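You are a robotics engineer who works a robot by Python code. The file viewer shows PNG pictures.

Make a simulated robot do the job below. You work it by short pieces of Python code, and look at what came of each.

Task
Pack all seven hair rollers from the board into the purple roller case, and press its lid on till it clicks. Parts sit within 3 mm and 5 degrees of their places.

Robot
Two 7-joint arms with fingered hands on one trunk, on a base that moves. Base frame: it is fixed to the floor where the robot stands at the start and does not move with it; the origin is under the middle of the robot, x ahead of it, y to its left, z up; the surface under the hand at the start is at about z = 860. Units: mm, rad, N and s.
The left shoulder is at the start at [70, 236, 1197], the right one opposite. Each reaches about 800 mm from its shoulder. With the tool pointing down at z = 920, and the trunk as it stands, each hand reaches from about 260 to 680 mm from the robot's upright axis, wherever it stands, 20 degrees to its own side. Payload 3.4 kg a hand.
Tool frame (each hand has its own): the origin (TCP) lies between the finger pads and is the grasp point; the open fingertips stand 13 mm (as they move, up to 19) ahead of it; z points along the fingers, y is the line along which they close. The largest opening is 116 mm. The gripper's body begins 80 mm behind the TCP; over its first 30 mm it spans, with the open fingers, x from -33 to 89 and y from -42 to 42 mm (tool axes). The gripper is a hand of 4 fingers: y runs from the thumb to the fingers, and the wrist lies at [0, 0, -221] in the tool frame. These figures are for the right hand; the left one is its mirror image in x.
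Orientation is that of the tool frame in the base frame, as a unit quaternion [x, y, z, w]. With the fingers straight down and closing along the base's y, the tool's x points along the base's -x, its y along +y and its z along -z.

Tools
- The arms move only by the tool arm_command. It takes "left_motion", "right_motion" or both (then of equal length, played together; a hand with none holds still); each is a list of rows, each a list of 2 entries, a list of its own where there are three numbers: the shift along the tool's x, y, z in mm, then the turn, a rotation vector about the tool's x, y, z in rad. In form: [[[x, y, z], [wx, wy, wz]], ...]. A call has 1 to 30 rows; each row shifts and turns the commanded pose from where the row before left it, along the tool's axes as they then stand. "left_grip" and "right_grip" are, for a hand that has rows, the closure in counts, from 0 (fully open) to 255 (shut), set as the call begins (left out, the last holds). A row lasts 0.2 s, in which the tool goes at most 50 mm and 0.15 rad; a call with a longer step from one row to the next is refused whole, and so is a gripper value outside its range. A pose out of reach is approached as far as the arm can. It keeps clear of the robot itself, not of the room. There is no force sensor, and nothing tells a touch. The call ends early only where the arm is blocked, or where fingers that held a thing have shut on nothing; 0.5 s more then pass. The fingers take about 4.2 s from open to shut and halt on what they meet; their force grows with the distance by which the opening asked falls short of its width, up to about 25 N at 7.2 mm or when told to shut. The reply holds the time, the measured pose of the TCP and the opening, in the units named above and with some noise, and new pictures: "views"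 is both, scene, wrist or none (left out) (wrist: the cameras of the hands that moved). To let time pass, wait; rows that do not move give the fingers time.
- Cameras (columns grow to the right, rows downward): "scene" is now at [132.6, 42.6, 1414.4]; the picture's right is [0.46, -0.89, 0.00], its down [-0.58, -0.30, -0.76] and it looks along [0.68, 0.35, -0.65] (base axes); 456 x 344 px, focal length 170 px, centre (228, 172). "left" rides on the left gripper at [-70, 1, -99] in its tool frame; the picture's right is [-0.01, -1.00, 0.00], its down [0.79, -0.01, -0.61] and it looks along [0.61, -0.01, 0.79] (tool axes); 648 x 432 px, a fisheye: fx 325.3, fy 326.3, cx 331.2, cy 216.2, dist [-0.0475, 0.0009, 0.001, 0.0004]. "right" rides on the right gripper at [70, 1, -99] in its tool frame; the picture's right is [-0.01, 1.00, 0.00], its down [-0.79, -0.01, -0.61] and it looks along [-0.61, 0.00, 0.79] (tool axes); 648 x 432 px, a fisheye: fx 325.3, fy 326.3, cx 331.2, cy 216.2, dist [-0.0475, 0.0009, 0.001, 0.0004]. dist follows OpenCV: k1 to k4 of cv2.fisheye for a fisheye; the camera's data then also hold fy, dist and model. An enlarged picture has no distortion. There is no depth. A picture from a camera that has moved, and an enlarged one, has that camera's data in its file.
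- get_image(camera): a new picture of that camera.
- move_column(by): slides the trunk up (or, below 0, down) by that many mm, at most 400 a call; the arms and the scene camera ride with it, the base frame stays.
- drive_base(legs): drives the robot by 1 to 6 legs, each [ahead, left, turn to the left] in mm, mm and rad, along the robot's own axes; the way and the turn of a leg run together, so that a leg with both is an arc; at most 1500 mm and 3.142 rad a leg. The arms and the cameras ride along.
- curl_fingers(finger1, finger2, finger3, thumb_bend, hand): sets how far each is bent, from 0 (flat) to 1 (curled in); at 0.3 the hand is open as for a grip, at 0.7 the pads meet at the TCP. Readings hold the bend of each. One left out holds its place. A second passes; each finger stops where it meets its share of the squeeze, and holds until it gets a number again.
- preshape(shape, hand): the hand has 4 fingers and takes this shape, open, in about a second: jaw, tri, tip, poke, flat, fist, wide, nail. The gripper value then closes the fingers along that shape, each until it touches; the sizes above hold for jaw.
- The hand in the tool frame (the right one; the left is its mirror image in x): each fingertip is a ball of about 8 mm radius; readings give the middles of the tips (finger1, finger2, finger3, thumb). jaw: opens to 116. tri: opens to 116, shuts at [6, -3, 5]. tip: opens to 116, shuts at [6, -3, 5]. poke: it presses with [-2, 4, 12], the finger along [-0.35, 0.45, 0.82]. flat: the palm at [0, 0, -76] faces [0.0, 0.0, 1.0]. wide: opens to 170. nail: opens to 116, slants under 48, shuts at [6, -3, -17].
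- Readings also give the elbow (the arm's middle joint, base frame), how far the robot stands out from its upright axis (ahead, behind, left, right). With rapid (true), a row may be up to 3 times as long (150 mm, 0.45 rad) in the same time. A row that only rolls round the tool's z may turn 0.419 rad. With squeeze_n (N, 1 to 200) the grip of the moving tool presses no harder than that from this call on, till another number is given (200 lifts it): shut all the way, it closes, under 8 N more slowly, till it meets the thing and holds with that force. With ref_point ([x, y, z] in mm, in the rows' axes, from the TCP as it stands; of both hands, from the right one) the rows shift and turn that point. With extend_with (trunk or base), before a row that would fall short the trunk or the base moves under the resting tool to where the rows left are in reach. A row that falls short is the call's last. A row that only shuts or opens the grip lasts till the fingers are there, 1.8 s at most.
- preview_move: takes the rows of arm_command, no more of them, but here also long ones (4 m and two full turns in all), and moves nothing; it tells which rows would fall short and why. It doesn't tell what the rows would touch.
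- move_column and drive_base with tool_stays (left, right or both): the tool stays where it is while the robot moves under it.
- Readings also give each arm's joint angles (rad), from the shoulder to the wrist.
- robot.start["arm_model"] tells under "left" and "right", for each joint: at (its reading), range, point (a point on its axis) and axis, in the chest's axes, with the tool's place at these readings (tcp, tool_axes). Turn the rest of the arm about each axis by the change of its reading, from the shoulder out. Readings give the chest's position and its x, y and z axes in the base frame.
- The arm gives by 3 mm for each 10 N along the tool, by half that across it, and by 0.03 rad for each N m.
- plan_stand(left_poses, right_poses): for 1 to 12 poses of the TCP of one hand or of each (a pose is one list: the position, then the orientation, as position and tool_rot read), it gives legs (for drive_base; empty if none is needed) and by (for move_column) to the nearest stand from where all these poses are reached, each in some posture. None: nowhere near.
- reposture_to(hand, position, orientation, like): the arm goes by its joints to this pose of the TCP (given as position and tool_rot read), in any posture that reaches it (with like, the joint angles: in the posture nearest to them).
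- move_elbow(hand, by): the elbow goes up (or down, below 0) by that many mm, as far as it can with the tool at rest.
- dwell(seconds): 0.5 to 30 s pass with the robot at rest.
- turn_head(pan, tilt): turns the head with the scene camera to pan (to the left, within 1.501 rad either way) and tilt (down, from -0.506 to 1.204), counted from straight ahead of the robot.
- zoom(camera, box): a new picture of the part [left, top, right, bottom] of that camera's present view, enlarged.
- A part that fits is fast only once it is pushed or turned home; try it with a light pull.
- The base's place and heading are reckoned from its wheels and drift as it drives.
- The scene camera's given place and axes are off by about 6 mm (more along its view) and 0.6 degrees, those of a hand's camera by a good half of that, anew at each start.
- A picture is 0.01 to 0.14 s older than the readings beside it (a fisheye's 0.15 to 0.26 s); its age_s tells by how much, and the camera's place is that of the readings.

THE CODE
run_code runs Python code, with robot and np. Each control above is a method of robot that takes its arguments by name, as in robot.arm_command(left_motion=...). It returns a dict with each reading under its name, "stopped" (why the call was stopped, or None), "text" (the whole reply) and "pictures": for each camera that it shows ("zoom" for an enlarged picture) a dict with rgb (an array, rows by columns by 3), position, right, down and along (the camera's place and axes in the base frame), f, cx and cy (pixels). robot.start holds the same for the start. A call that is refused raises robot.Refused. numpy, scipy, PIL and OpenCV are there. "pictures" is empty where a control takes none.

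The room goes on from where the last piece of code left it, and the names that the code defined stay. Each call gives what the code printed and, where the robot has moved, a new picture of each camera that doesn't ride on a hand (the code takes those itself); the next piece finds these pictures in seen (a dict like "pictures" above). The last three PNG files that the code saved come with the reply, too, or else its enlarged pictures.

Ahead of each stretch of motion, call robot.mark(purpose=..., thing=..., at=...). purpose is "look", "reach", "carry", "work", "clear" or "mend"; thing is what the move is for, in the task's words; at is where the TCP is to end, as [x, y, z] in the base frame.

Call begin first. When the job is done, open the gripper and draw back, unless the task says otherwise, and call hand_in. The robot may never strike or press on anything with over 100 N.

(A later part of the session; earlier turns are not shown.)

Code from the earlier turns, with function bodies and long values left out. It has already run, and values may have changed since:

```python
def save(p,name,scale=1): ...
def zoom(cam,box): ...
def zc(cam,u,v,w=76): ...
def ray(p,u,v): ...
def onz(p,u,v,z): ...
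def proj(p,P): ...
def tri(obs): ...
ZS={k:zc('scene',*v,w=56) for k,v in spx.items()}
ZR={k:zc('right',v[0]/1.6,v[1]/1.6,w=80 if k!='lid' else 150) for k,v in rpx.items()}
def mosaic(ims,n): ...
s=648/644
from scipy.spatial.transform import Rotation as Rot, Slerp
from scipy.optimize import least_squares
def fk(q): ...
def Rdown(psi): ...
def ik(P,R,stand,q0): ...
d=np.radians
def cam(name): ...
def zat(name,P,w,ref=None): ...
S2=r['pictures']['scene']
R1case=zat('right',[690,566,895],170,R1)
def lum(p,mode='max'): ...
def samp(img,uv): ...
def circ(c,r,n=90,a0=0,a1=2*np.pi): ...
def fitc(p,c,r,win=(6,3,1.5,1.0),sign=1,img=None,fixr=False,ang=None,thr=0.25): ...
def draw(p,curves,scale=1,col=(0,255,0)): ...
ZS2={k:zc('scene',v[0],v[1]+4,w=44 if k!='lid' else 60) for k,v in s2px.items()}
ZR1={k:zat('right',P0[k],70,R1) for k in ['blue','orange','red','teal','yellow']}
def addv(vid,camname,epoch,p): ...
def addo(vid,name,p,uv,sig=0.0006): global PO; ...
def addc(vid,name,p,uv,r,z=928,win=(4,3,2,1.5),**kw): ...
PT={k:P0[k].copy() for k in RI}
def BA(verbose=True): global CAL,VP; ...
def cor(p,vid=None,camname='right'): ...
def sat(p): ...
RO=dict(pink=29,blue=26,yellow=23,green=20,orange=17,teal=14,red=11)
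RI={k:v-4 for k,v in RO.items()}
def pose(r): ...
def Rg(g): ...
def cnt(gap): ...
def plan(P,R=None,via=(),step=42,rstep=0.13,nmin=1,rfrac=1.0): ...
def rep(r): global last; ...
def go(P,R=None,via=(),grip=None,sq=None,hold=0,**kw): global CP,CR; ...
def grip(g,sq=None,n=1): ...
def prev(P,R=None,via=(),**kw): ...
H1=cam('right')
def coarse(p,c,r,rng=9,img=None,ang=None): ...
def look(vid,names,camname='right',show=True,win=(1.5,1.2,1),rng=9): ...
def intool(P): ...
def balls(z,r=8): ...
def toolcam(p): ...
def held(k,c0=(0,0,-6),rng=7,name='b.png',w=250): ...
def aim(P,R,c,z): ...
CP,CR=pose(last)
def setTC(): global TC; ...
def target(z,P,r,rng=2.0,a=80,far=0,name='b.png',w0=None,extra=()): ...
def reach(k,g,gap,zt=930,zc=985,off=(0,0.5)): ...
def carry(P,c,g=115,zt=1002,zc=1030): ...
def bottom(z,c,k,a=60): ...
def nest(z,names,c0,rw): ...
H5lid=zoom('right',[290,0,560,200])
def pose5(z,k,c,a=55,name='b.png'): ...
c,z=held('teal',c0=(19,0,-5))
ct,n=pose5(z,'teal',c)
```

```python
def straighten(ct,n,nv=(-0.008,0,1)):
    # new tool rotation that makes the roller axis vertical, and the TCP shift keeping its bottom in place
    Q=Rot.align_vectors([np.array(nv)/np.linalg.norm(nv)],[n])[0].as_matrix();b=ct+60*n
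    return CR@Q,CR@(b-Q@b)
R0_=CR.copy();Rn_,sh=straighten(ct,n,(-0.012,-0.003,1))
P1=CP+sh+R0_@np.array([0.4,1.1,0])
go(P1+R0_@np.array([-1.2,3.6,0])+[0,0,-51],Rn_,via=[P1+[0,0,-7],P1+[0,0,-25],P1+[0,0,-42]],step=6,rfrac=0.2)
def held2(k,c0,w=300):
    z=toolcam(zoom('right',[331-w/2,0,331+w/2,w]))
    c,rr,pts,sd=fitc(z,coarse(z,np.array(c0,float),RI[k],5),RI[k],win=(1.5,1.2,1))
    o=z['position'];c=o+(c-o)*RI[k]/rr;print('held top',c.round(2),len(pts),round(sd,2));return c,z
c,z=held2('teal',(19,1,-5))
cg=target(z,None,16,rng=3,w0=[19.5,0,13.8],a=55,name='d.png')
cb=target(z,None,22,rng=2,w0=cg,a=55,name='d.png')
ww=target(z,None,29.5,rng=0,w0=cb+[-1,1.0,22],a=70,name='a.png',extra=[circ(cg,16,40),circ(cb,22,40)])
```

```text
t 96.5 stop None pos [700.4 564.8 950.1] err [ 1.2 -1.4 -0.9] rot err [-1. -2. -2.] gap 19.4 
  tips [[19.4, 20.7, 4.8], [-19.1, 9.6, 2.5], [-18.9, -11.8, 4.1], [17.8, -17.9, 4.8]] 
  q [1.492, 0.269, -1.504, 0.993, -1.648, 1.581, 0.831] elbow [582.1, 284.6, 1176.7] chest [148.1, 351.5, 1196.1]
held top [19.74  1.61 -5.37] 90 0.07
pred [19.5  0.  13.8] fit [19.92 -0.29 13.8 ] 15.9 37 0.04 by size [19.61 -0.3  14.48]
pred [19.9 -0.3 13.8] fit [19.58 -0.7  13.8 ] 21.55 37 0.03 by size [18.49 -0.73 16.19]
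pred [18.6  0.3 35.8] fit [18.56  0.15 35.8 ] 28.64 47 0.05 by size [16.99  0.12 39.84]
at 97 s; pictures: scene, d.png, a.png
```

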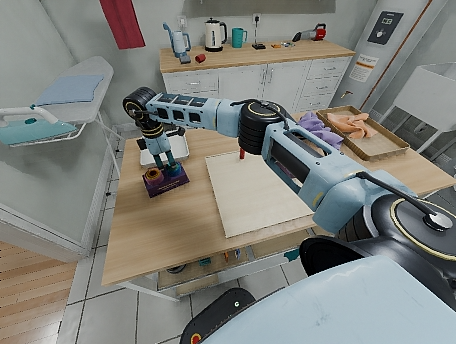

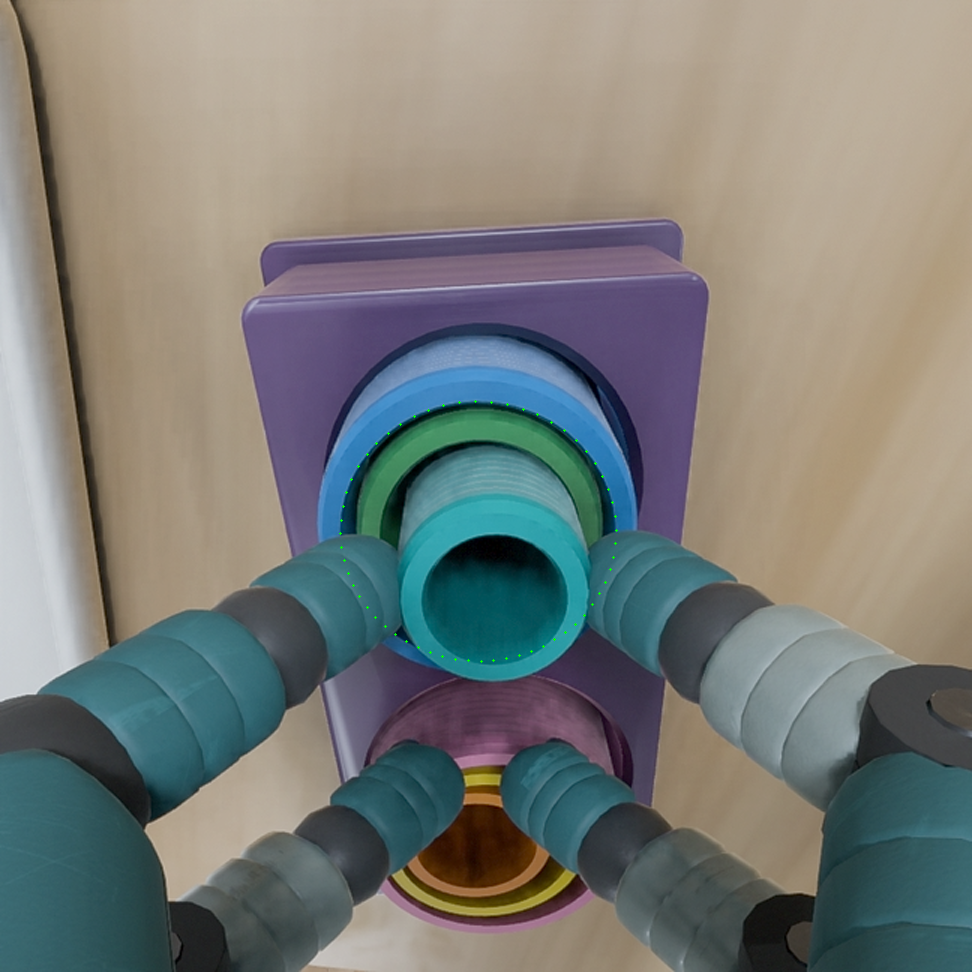

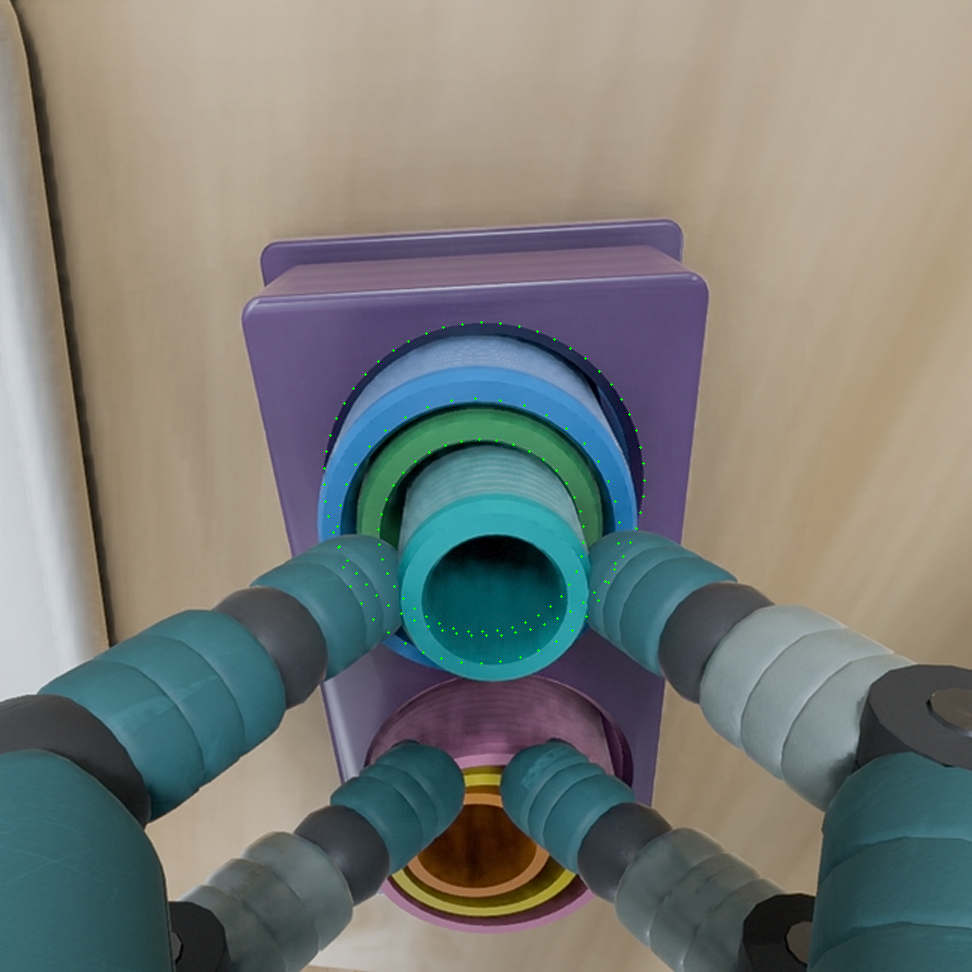

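```python
go(CP+R0_@np.array([-1.3,-0.4,0])+[0,0,-2.5],sq=4,nmin=2)
robot.mark(purpose='clear',thing='teal hair roller',at=[700,567,985])
grip(cnt(40))
def nest2(z,names,c0,rw):
    # express the picture in a level frame so that rims are horizontal circles
    Q=Rg(115).T@CR;q=dict(z);q.update(position=Q@z['position'],right=Q@z['right'],down=Q@z['down'],along=Q@z['along'])
    o_=nest(q,names,Q@np.array(c0,float),rw);return o_,q
c,z=held2('teal',(19,1,13))
o_,q=nest2(z,['teal','green','blue'],c,29.5)
ww=target(q,None,29.5,rng=0,w0=o_['blue']+[-1,1.3,22],a=70,name='a.png')
```

```text
t 97.4 stop None pos [699.4 567.2 945. ] err [ 0.3 -0.4 -3.5] rot err [-1. -2. -2.] gap 19.9 
  tips [[19.3, 20.3, 4.7], [-18.7, 10.9, 1.3], [-19.4, -12.9, 3.4], [17.7, -18.9, 5.4]] 
  q [1.487, 0.258, -1.506, 0.981, -1.649, 1.574, 0.829] elbow [578.7, 286.1, 1175.8] chest [148.1, 351.5, 1196.1]
t 98.5 stop None pos [699.2 567.3 945. ] err [ 0.1 -0.3 -3.5] rot err [-1. -2. -2.] gap 39.1 
  tips [[19.0, 28.2, 4.9], [-18.5, 26.3, 4.4], [-19.4, -26.7, 3.7], [18.4, -29.2, 5.3]] 
  q [1.487, 0.258, -1.506, 0.981, -1.649, 1.574, 0.829] elbow [578.7, 286.1, 1175.8] chest [148.1, 351.5, 1196.1]
held top [20.19  0.42 10.78] 90 0.06
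teal [20.22  0.67 10.75] 10.0 90 0.06
green [21.23  0.57 10.75] 15.93 90 0.05
blue [21.11 -0.67 10.75] 21.86 84 0.06
pred [20.1  0.6 32.7] fit [20.14  0.71 32.75] 29.11 47 0.04 by size [19.46  0.73 34.51]
at 99 s; pictures: scene, a.png
```

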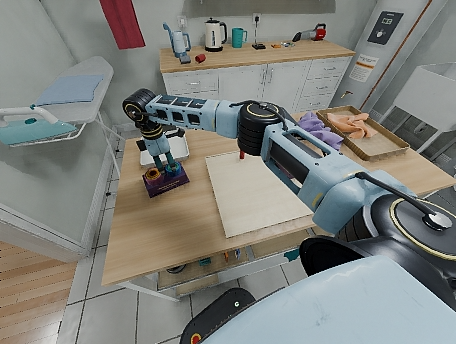

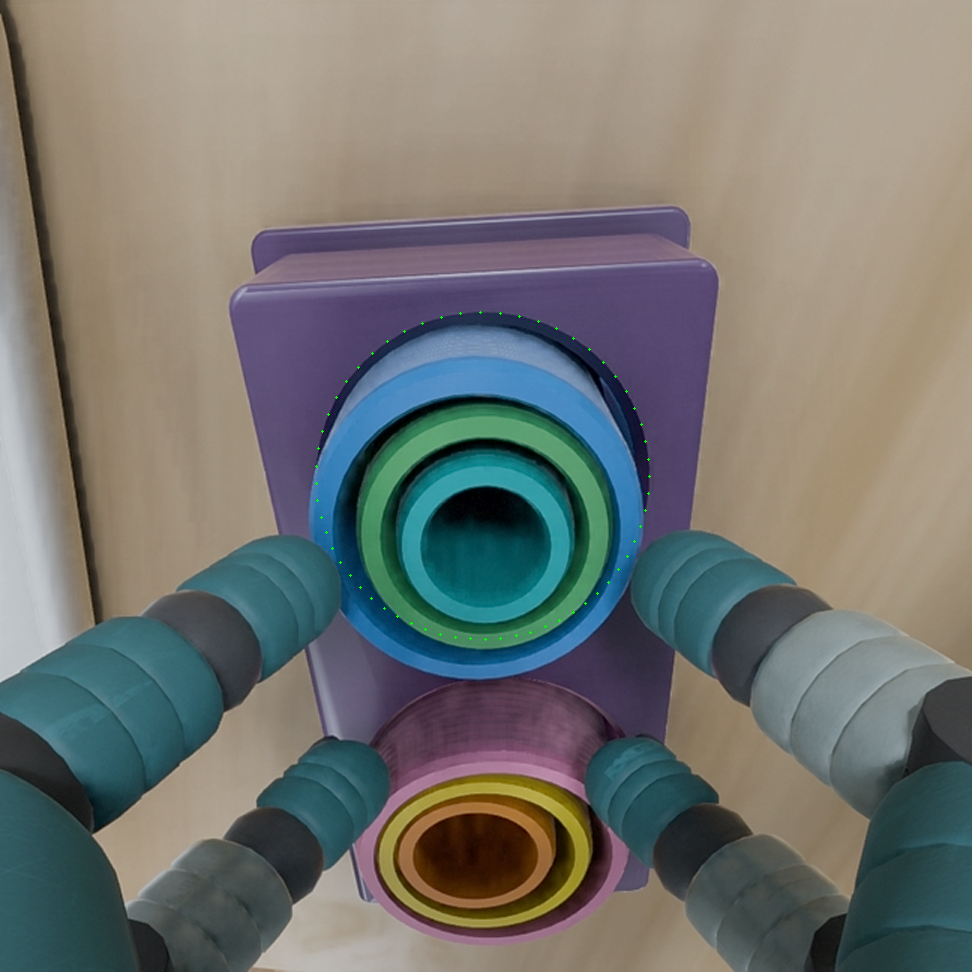

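```python
robot.mark(purpose='reach',thing='red hair roller',at=[795,298,930])
reach('red',115,35,zc=990,off=(18.7,0.3))
c,z=held('red',c0=(19,0,-4))
```

```text
t 102.0 stop None pos [793.8 297.5 927.2] err [-0.7 -0.8 -2.8] rot err [-3.  7. -2.] gap 34.7 
  tips [[19.2, 26.2, 4.5], [-19.1, 26.2, 5.2], [-18.4, -25.2, 5.1], [19.0, -25.8, 5.4]] 
  q [1.396, 1.031, -1.463, 1.381, -1.649, 1.517, 0.454] elbow [581.9, 79.1, 1169.7] chest [148.4, 350.5, 1196.4]
held top [18.56  0.2  -6.17] 90 0.07
at 102 s; pictures: scene, b.png
```

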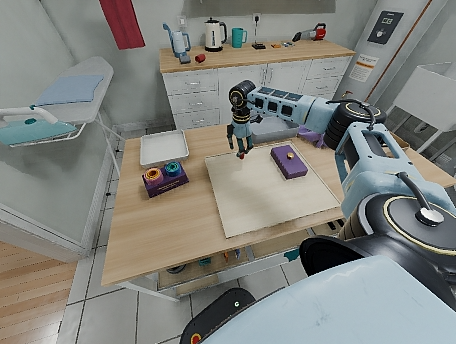

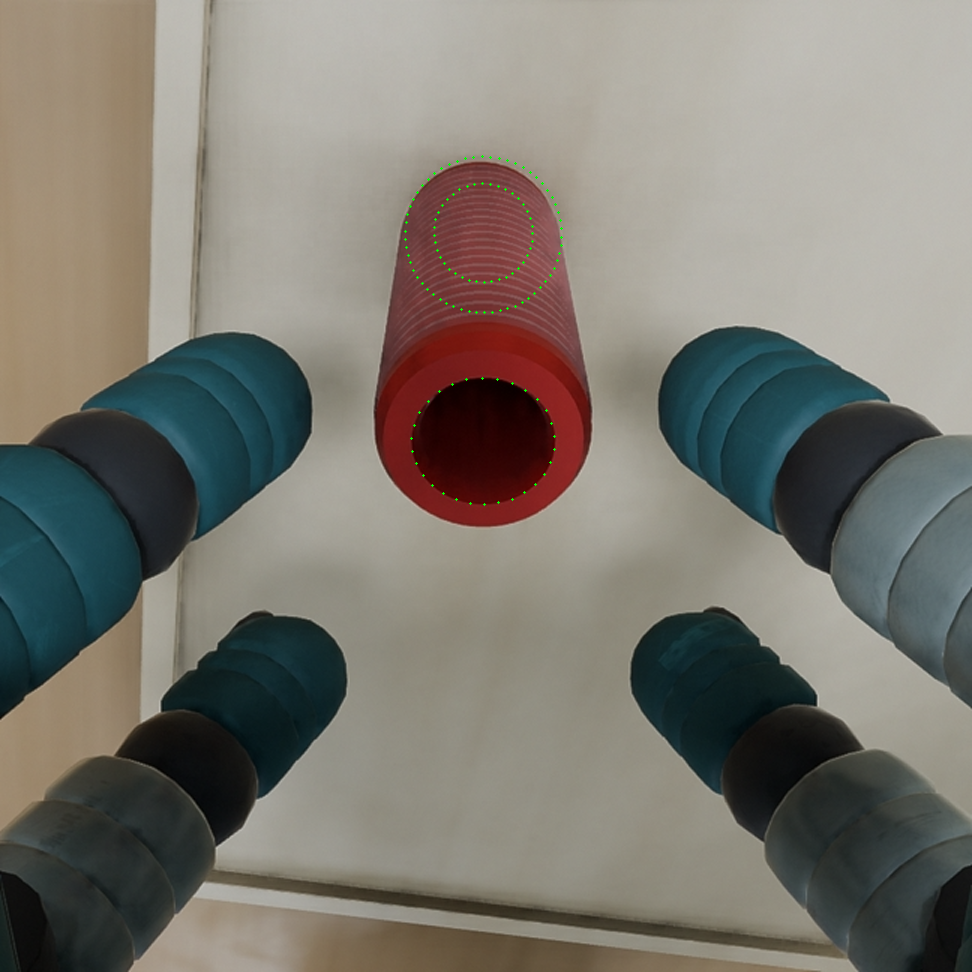

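```python
grip(cnt(12.5),sq=12)
c,z=held('red',c0=(19,0,-6));ct,n=pose5(z,'red',c,name='d.png')
assert abs(ct[0]-19)<2 and abs(ct[1])<3 and n[2]>0.997
robot.mark(purpose='carry',thing='red hair roller',at=[668,630,948])
b=ct+60*n
carry(PT['big']+Rg(115)@[2.5,-4.5,0],b)
c,z=held2('red',(19,0,-6));ct,n=pose5(z,'red',c)
co=target(z,PT['big']+[0,0,22]+Rg(115)@[2.5,-4.5,0],13,rng=3.5,a=80,name='a.png')
cy=target(z,None,19,rng=2,w0=co+[-.8,1.8,0],a=80,name='a.png')
cpk=target(z,None,25,rng=2,w0=cy+[-.8,1.8,0],a=80,name='a.png')
ww=target(z,None,32.5,rng=0,w0=cpk+[-.6,1.5,22],a=80,name='a.png',extra=[circ(co,13,30),circ(cy,19,30),circ(cpk,25,30)])
```

```text
t 104.2 stop None pos [794.2 297.  927.2] err [-0.3 -1.3 -2.8] rot err [-3.  7. -2.] gap 17.0 
  tips [[19.2, 16.3, 3.9], [-19.0, 5.6, 0.7], [-19.0, -6.6, 1.2], [18.3, -15.5, 4.1]] 
  q [1.396, 1.03, -1.463, 1.381, -1.649, 1.517, 0.457] elbow [581.3, 78.3, 1171.8] chest [148.3, 350.5, 1196.4]
held top [18.16  0.65 -7.8 ] 90 0.09
top [17.87  0.67 -7.31] bottom [17.06 -0.71 52.66] lean deg [-0.78 -1.32] 0.122 90 28
t 109.1 stop None pos [ 674.1  628.3 1000.5] err [ 0.9  0.2 -1.5] rot err [-3.  7. -3.] gap 17.0 
  tips [[19.2, 16.3, 3.9], [-19.0, 5.6, 0.7], [-19.0, -6.6, 1.2], [18.3, -15.5, 4.1]] 
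  q [1.581, 0.0, -1.466, 0.7, -1.641, 1.648, 0.806] elbow [545.4, 346.1, 1205.7] chest [147.4, 352.3, 1195.8]
held top [18.08  0.65 -7.67] 90 0.07
top [17.95  0.67 -7.45] bottom [17.6  -0.82 52.53] lean deg [-0.34 -1.43] 0.057 90 37
pred [16.8 -0.3 66.3] fit [16.46 -0.61 66.26] 13.22 54 0.11 by size [17.35 -0.59 63.57]
pred [15.7  1.2 66.3] fit [15.9   1.18 66.26] 19.09 54 0.05 by size [16.15  1.18 65.5 ]
pred [15.1  3.  66.3] fit [15.12  3.08 66.26] 25.1 53 0.07 by size [15.34  3.07 65.6 ]
pred [14.5  4.6 88.3] fit [15.14  4.85 88.26] 32.38 53 0.05 by size [14.93  4.86 88.98]
at 109 s; pictures: scene, d.png, b.png, a.png
```

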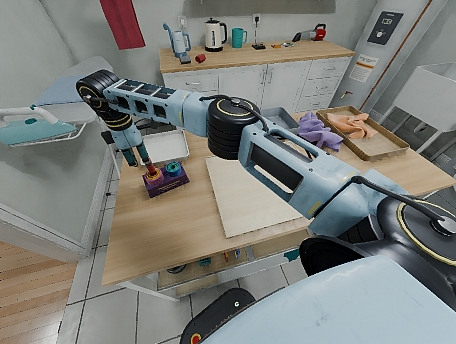

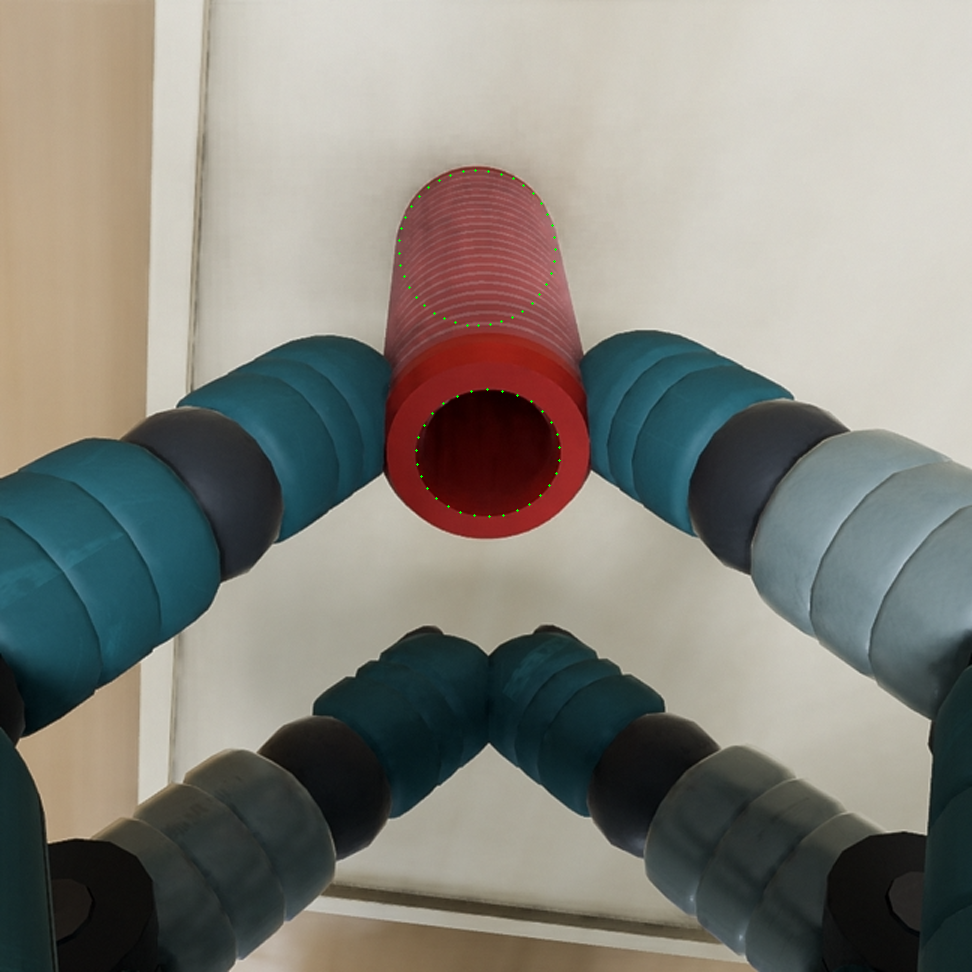

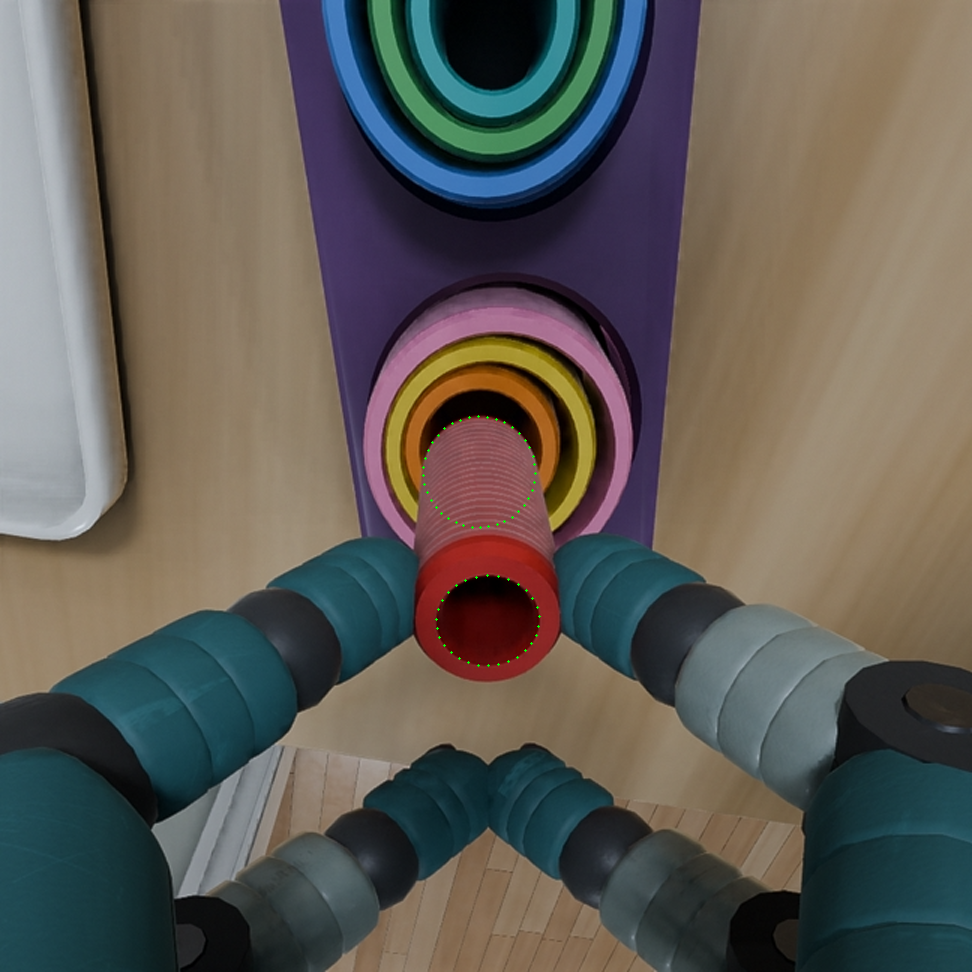

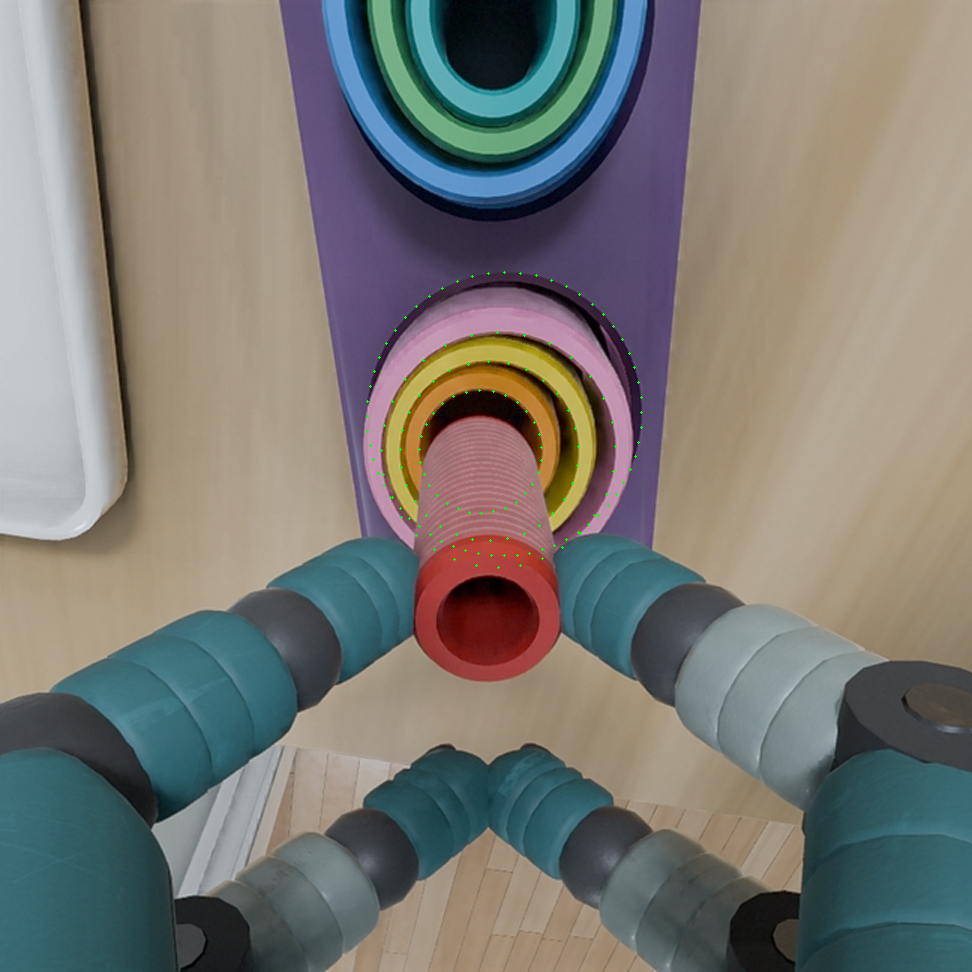

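```python
R0_=CR.copy();Rn_,sh=straighten(ct,n,(-0.008,-0.004,1))
P1=CP+sh+R0_@np.array([-0.9,0.3,0]);dirn=R0_@np.array([-0.3,0.954,0])
go(P1+8.6*dirn+[0,0,-51],Rn_,via=[P1+[0,0,-8],P1+[0,0,-30],P1+[0,0,-45],P1+1.5*dirn+[0,0,-51]],step=5,rfrac=0.2)
c,z=held2('red',(18,1,-7))
def level(z):
    Q=Rg(115).T@CR;q=dict(z);q.update(position=Q@z['position'],right=Q@z['right'],down=Q@z['down'],along=Q@z['along']);return q,Q
q,Q=level(z);print('red level',Q@c)
co=target(q,None,13,rng=3,w0=[18.5,-1,14.5],a=60,name='a.png')
cy=target(q,None,19,rng=2.4,w0=co,a=60,name='a.png')
cpk=target(q,None,25,rng=2.4,w0=cy,a=60,name='a.png')
ww=target(q,None,32.5,rng=0,w0=cpk+[-.2,1.7,22],a=70,name='a.png',extra=[circ(co,13,30),circ(cy,19,30),circ(cpk,25,30)])
```

```text
t 112.9 stop None pos [665.5 627.7 948.9] err [ 0.4 -0.3 -2.1] rot err [ 1.  1. -2.] gap 17.1 
  tips [[19.2, 16.3, 3.9], [-19.0, 5.6, 0.7], [-19.0, -6.6, 1.2], [18.3, -15.5, 4.1]] 
  q [1.494, 0.012, -1.496, 0.735, -1.66, 1.573, 0.827] elbow [545.7, 343.5, 1177.0] chest [147.3, 352.4, 1195.8]
held top [18.14  0.33 -7.85] 90 0.05
red level [18.15395109  0.16095445 -7.81150533]
pred [18.5 -1.  14.5] fit [17.81 -1.3  14.5 ] 13.17 41 0.08 by size [18.52 -1.3  13.  ]
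pred [17.8 -1.3 14.5] fit [18.37 -3.39 14.5 ] 19.12 41 0.03 by size [18.71 -3.38 13.77]
pred [18.4 -3.4 14.5] fit [18.12 -3.47 14.5 ] 25.02 41 0.04 by size [18.16 -3.47 14.4 ]
pred [17.9 -1.8 36.5] fit [18.19 -1.61 36.5 ] 32.26 46 0.04 by size [17.78 -1.61 37.53]
at 113 s; pictures: scene, a.png
```

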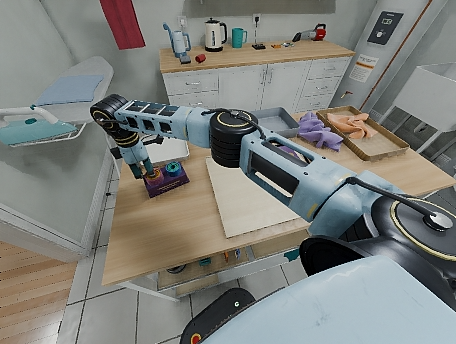

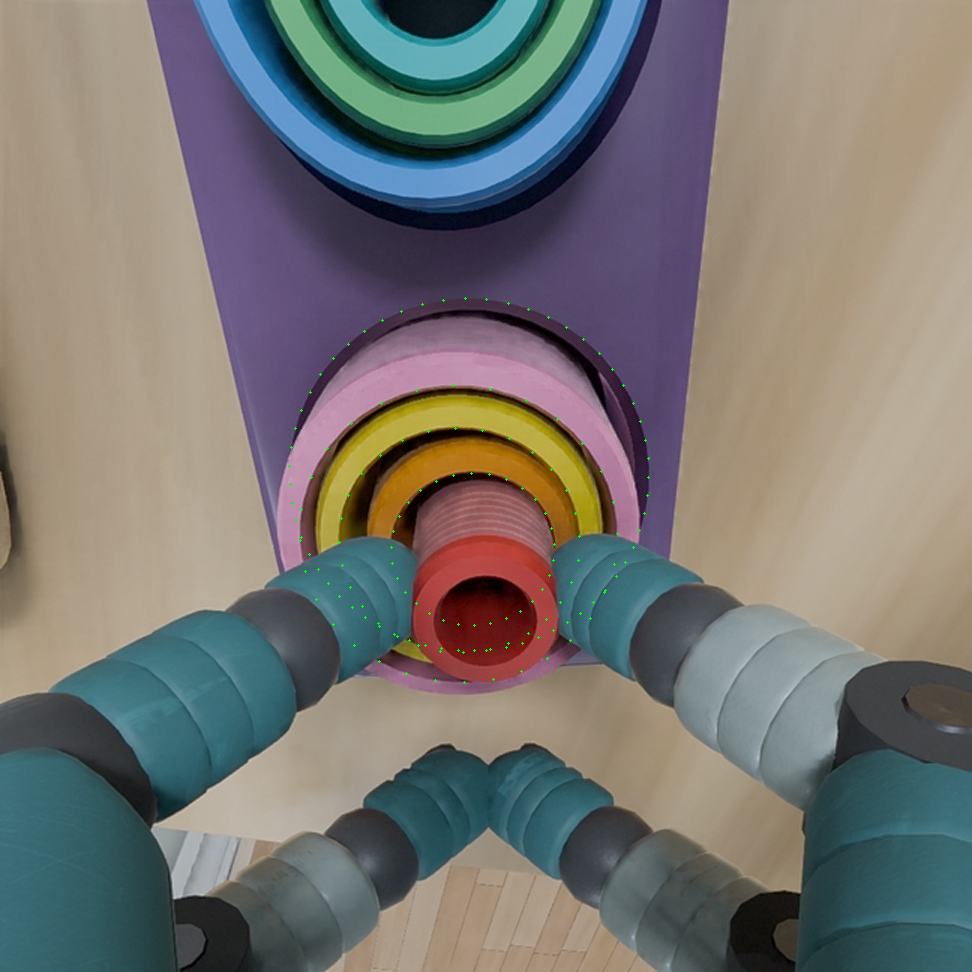

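```python
go(CP+R0_@np.array([0,-1.5,0])+[0,0,-1.5],sq=4,nmin=2)
c,z=held2('red',(18,1,-7));q,Q=level(z);print('red level',Q@c)
co=target(q,None,13,rng=3,w0=[18.5,0,12.5],a=60,name='a.png')
cy=target(q,None,19,rng=2.4,w0=co,a=60,name='a.png')
cpk=target(q,None,25,rng=2.4,w0=cy,a=60,name='a.png')
ww=target(q,None,32.5,rng=0,w0=cpk+[-.2,1.7,22],a=70,name='a.png',extra=[circ(co,13,30),circ(cy,19,30),circ(cpk,25,30)])
```

```text
t 113.9 stop None pos [666.5 628.6 948.1] err [ 0.1 -0.1 -1.4] rot err [ 2.  2. -5.] gap 16.8 
  tips [[19.2, 16.3, 3.9], [-18.5, 9.0, 2.0], [-18.5, -8.5, 1.8], [17.8, -17.5, 3.7]] 
  q [1.494, 0.0, -1.496, 0.709, -1.66, 1.571, 0.815] elbow [546.4, 347.8, 1177.8] chest [147.3, 352.4, 1195.8]
held top [18.08 -0.22 -7.25] 90 0.05
red level [18.09193648 -0.37377021 -7.205185  ]
pred [18.5  0.  12.5] fit [18.52  0.84 12.5 ] 12.99 41 0.04 by size [18.46  0.84 12.61]
pred [18.5  0.8 12.5] fit [18.9  -1.21 12.5 ] 18.96 41 0.03 by size [18.81 -1.21 12.71]
pred [18.9 -1.2 12.5] fit [18.73 -1.96 12.5 ] 24.79 41 0.04 by size [18.29 -1.97 13.44]
pred [18.5 -0.3 34.5] fit [18.73 -0.14 34.5 ] 32.01 47 0.04 by size [17.93 -0.13 36.54]
at 114 s; pictures: scene, a.png
```

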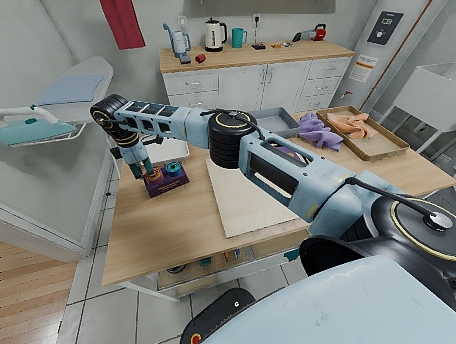

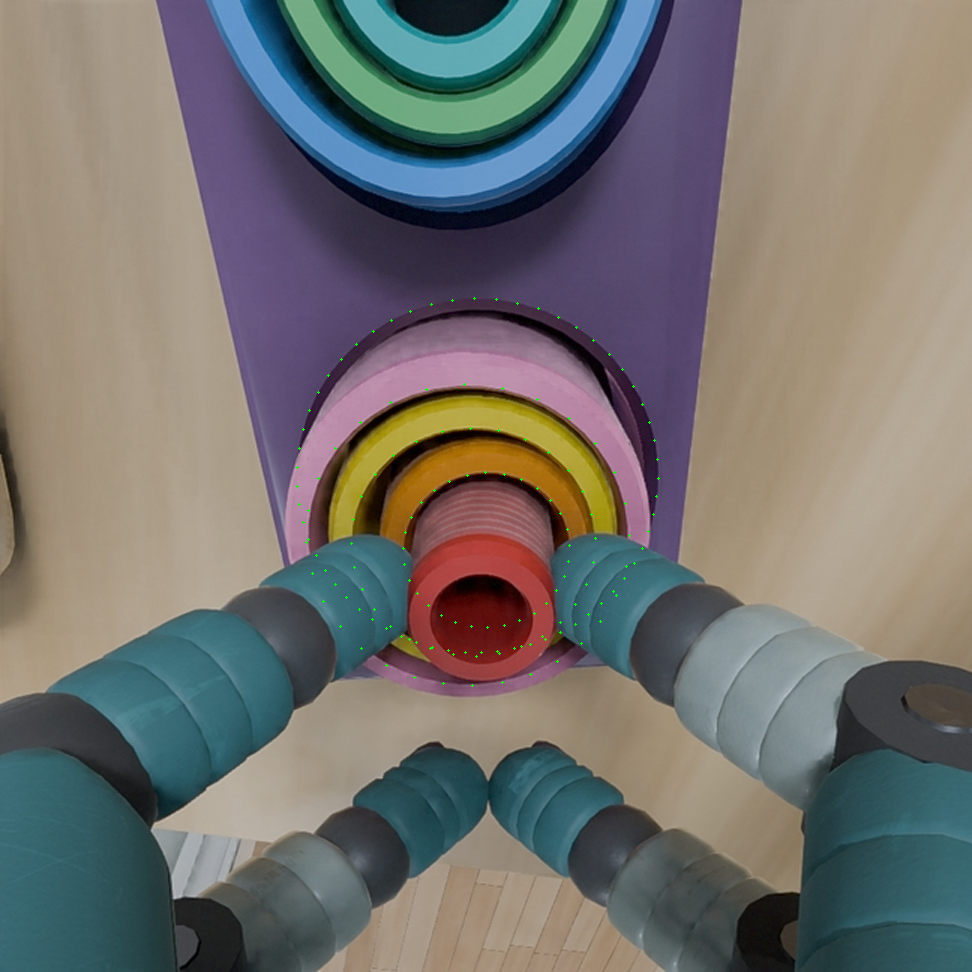

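```python
robot.mark(purpose='clear',thing='red hair roller',at=[667,629,985])
grip(cnt(36))
c,z=held2('red',(18,0,13))
o_,q=nest2(z,['red','orange','yellow','pink'],c,32.5)
ww=target(q,None,32.5,rng=0,w0=o_['pink']+[-.2,1.7,22],a=70,name='a.png')
Zlid=zat('scene',[750,88,900],62,cor(S2,'S2'));save(Zlid,'b.png',2)
save(H5lid,'c.png',1.5)
```

```text
t 115.0 stop None pos [666.5 628.7 948.2] err [ 0.1  0.  -1.3] rot err [ 1. -2. -5.] gap 37.0 
  tips [[19.1, 25.1, 4.4], [-19.4, 24.0, 4.2], [-19.5, -25.6, 4.5], [19.4, -25.6, 4.5]] 
  q [1.494, 0.0, -1.496, 0.71, -1.66, 1.571, 0.815] elbow [546.4, 347.8, 1177.8] chest [147.3, 352.4, 1195.8]
held top [21.15  0.99 12.53] 90 0.08
red [21.12  1.27 12.55] 7.01 90 0.07
orange [19.4   0.85 12.55] 12.93 90 0.04
yellow [19.13 -1.16 12.55] 18.82 81 0.05
pink [18.87 -1.98 12.55] 24.7 73 0.12
pred [18.7 -0.3 34.5] fit [18.78 -0.13 34.55] 32.03 46 0.03 by size [18.01 -0.12 36.52]
at 115 s; pictures: scene, a.png, b.png, c.png
```

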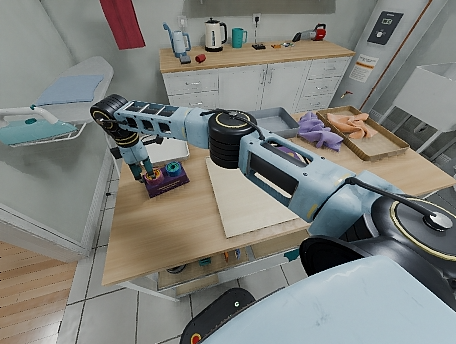

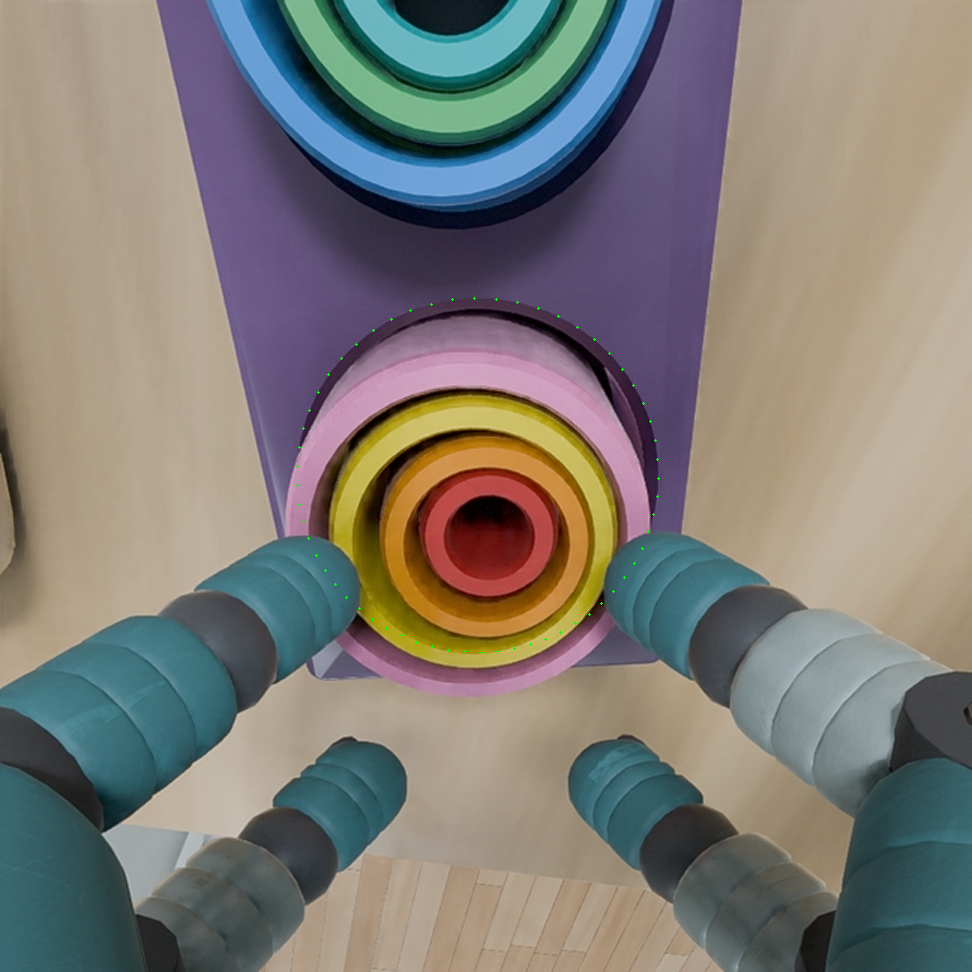

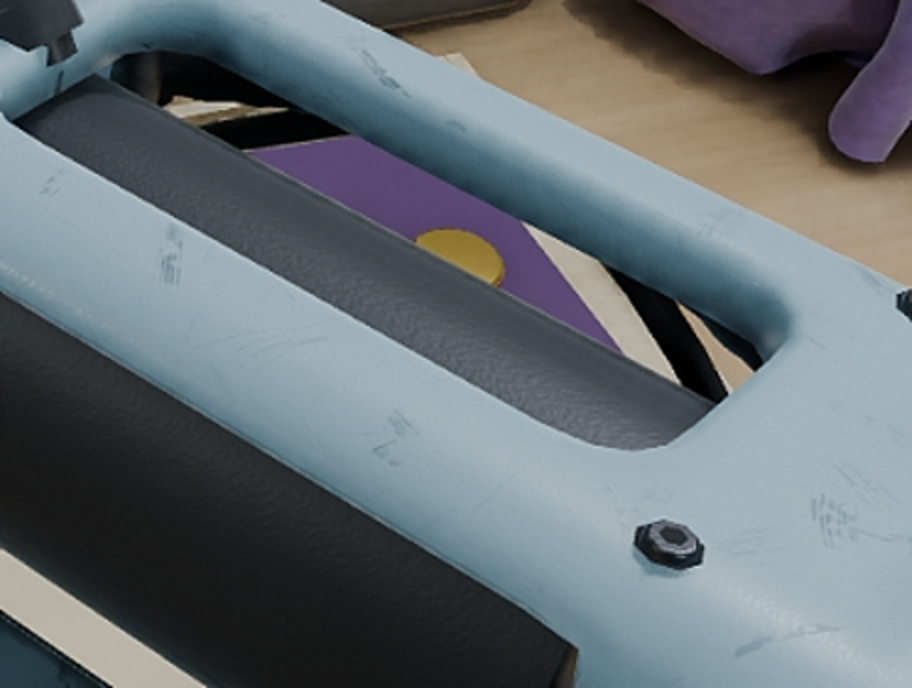

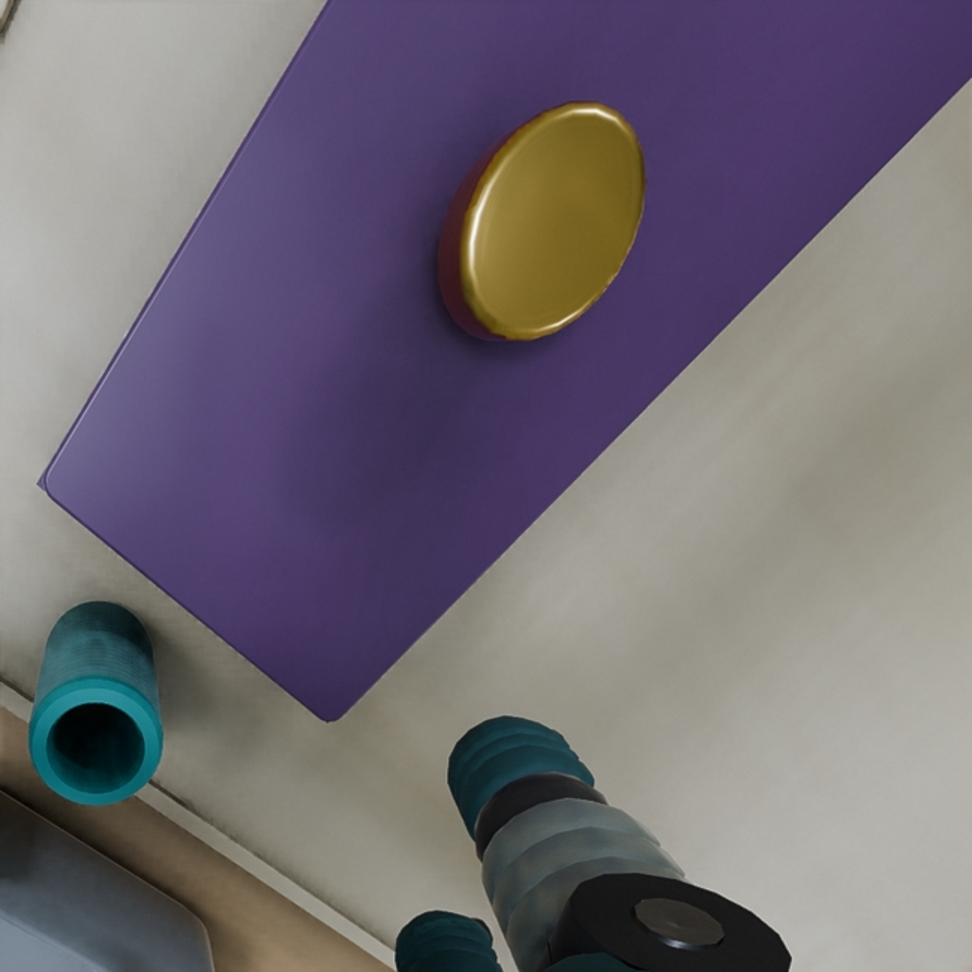

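```python
z=toolcam(zoom('right',[331-95,25,331+95,215]));q,Q=level(z)
E={}
for k,r_,c0,a in [('red',7,o_['red'],180),('orange',13,o_['orange'],180),('yellow',19,o_['yellow'],180),('pink',25,o_['pink'],70),('well',32.5,ww,70)]:
    cc,rr,pts,sd=fitc(q,c0,r_*(0.99 if r_>15 else 1),win=(.6,.5,.4),ang=d(np.arange(-a,a,2)));E[k]=(r_,np.array([ray(q,*p_)[1] for p_ in pts]),cc);print(k,cc.round(2),round(rr,3),len(pts),round(sd,3))
o=q['position']
def f(x,h):
    out=[]
    for i,(k,(r_,D_,cc)) in enumerate(E.items()):
        zz_=x[10]+(h if k=='well' else 0);P=o+D_*((zz_-o[2])/D_[:,2])[:,None]
        out+=list(np.hypot(P[:,0]-x[2*i],P[:,1]-x[2*i+1])-r_-x[11])
    return np.array(out)
for h in (21.5,22,22.5):
    r=least_squares(f,np.r_[np.concatenate([v[2][:2] for v in E.values()]),13.5,0],args=(h,),loss='cauchy',f_scale=.08);x=r.x
    print(h,round(r.cost,3),x[10:].round(2),{k:((x[2*i:2*i+2]-x[8:10]).round(2).tolist(),round(float(np.linalg.norm(x[2*i:2*i+2]-x[8:10])),2)) for i,k in enumerate(E)})
save(q,'a.png',1.5)
```

```text
red [21.16  1.24 12.55] 7.025 180 0.087
orange [19.43  0.82 12.55] 12.944 180 0.035
yellow [19.17 -1.19 12.55] 18.838 166 0.06
pink [19.02 -2.36 12.55] 24.374 70 0.099
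well [18.78 -0.15 34.55] 32.034 70 0.027
21.5 0.704 [14.49  0.16] {'red': ([2.42, 1.41], 2.8), 'orange': ([0.64, 0.98], 1.17), 'yellow': ([0.38, -1.05], 1.12), 'pink': ([-0.22, -2.2], 2.21), 'well': ([0.0, 0.0], 0.0)}
22 0.654 [14.48  0.16] {'red': ([2.48, 1.41], 2.85), 'orange': ([0.71, 0.98], 1.21), 'yellow': ([0.45, -1.05], 1.14), 'pink': ([-0.16, -2.2], 2.2), 'well': ([0.0, 0.0], 0.0)}
22.5 0.62 [14.43  0.16] {'red': ([2.54, 1.41], 2.91), 'orange': ([0.77, 0.98], 1.25), 'yellow': ([0.51, -1.05], 1.17), 'pink': ([-0.1, -2.19], 2.19), 'well': ([0.0, 0.0], 0.0)}
at 115 s; pictures: a.png
```

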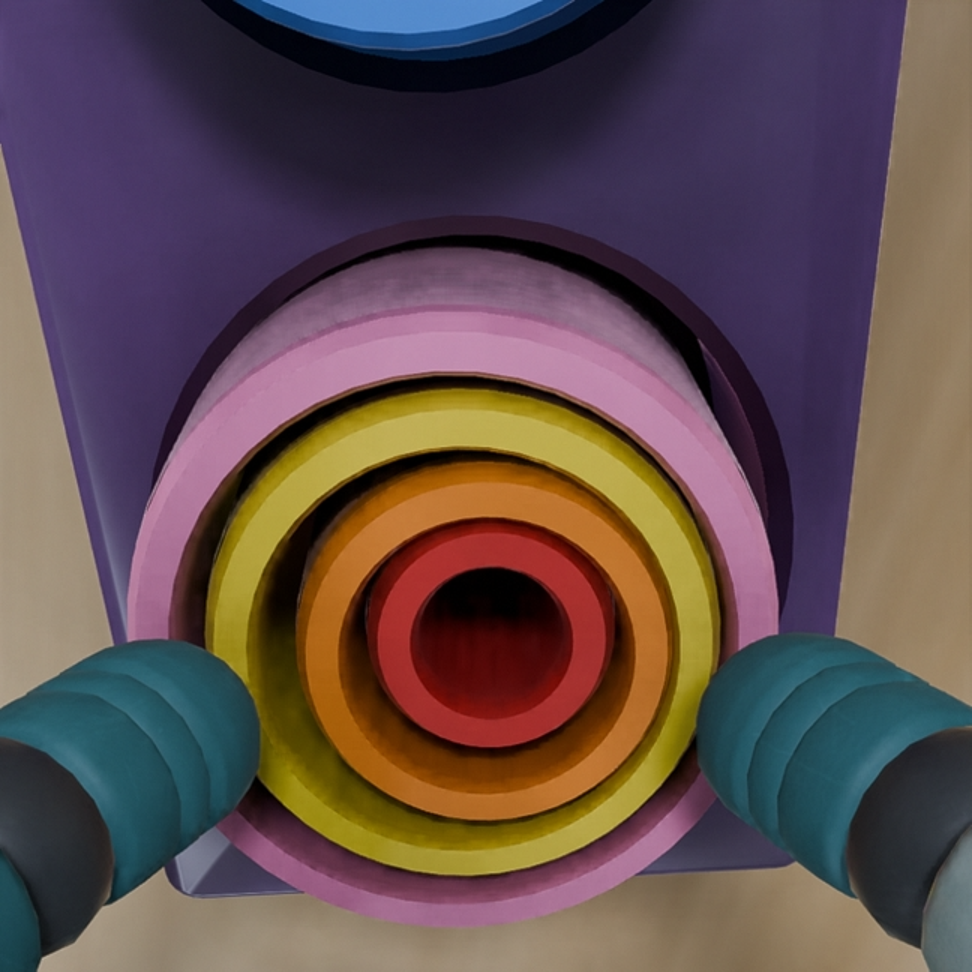

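```python
a=cor(ZS['lid'],'S0');b=cor(ZR['lid'],'R0');c2=cor(ZS2['lid'],'S2');h5=cor(H5lid,'H5');r1=cor(ZR1['blue'],'R1');h1=cor(H1,'H1')
LC={}
for k,obs in dict(
 FLb=[(a,132,283),(b,388*s,137*s),(c2,659-456,1026-688),(r1,196/.75,91/.75),(h1,519/1.6,371/1.6)],
 FRb=[(b,181*s,173*s),(c2,804-456,994-688),(h1,391/1.6,268/1.6)],
 BLb=[(c2,534-456,831-688),(r1,301/.75,395/.75)],
 FLt=[(a,144,237),(b,409*s,182*s),(c2,677-456,984-688),(r1,124/.75,77/.75)],
 FRt=[(a,313,269),(b,192*s,222*s),(c2,824-456,951-688)],
 BLt=[(a,164,60),(b,414*s,457*s),(c2,547-456,786-688),(h5,333/1.5,724/1.5)],
 BRt=[(a,312,83),(b,230*s,484*s),(c2,678-456,761-688),(h5,41/1.5,488/1.5)],
 knob=[(a,239,129),(b,321*s,379*s),(c2,688-456,836-688),(h5,555/1.5,222/1.5)]).items():
    X,e=tri(obs);LC[k]=X;print(k,X.round(1),np.round(e,1))
cen=np.mean([LC[k] for k in ['FLt','FRt','BLt','BRt']],0);ax=LC['BLt']+LC['BRt']-LC['FLt']-LC['FRt']
print(cen,np.degrees(np.arctan2(ax[1],ax[0])),np.linalg.norm(ax)/2,np.linalg.norm(LC['FLb']-LC['FRb']),np.linalg.norm(LC['FLb']-LC['BLb']))
p=cor(R1case,'R1');zc_=PT['big'][2]
def cp(u,v):return onz(p,(u+500)/3,(v+700)/3,zc_)
F=[cp(200,216),cp(1100,267)];Bk=[cp(200,731),cp(1050,776)];Rr=[cp(82,280),cp(116,680)];Ll=[cp(1180,340),cp(1133,720)]
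e=Bk[1]-Bk[0];e/=np.linalg.norm(e);nn=np.cross(e,[0,0,1]);print('case yaw',np.degrees(np.arctan2(e[1],e[0])),np.degrees(np.arctan2(*(F[1]-F[0])[1::-1])),np.degrees(np.arctan2(*(PT['big']-PT['small'])[1::-1])))
print([round((x-PT['small'])@nn,1) for x in F+Bk],[round((x-PT['small'])@e,1) for x in Rr+Ll],(PT['big']-PT['small'])@e)
```

```text
FLb [672.2 119.6 872.3] [0.4 0.6 1.3 0.6 0.5]
FRb [689.7  37.4 873.2] [0.7 0.3 0.4]
BLb [819.9 151.8 873.2] [0.2 0.2]
FLt [672.2 119.9 905.8] [0.8 0.5 1.5 1.6]
FRt [691.   38.3 906. ] [0.1 0.4 0.4]
BLt [819.5 151.4 907.7] [0.3 0.  0.4 0.4]
BRt [837.5  70.3 908. ] [0.7 0.5 0.4 0.4]
knob [754.6  95.  927. ] [0.8 0.3 1.2 0.8]
[755.02882626  94.96468878 906.85048483] 12.18294273887195 150.29128242046224 83.9849643810817 151.14457518858748
case yaw 116.83089832913903 116.96132296786212 116.8013621117223
[np.float64(-37.9), np.float64(-38.1), np.float64(37.2), np.float64(37.2)] [np.float64(-34.2), np.float64(-34.6), np.float64(108.7), np.float64(108.9)] 70.94420531145121
at 115 s; pictures: none, as the robot has not moved
```

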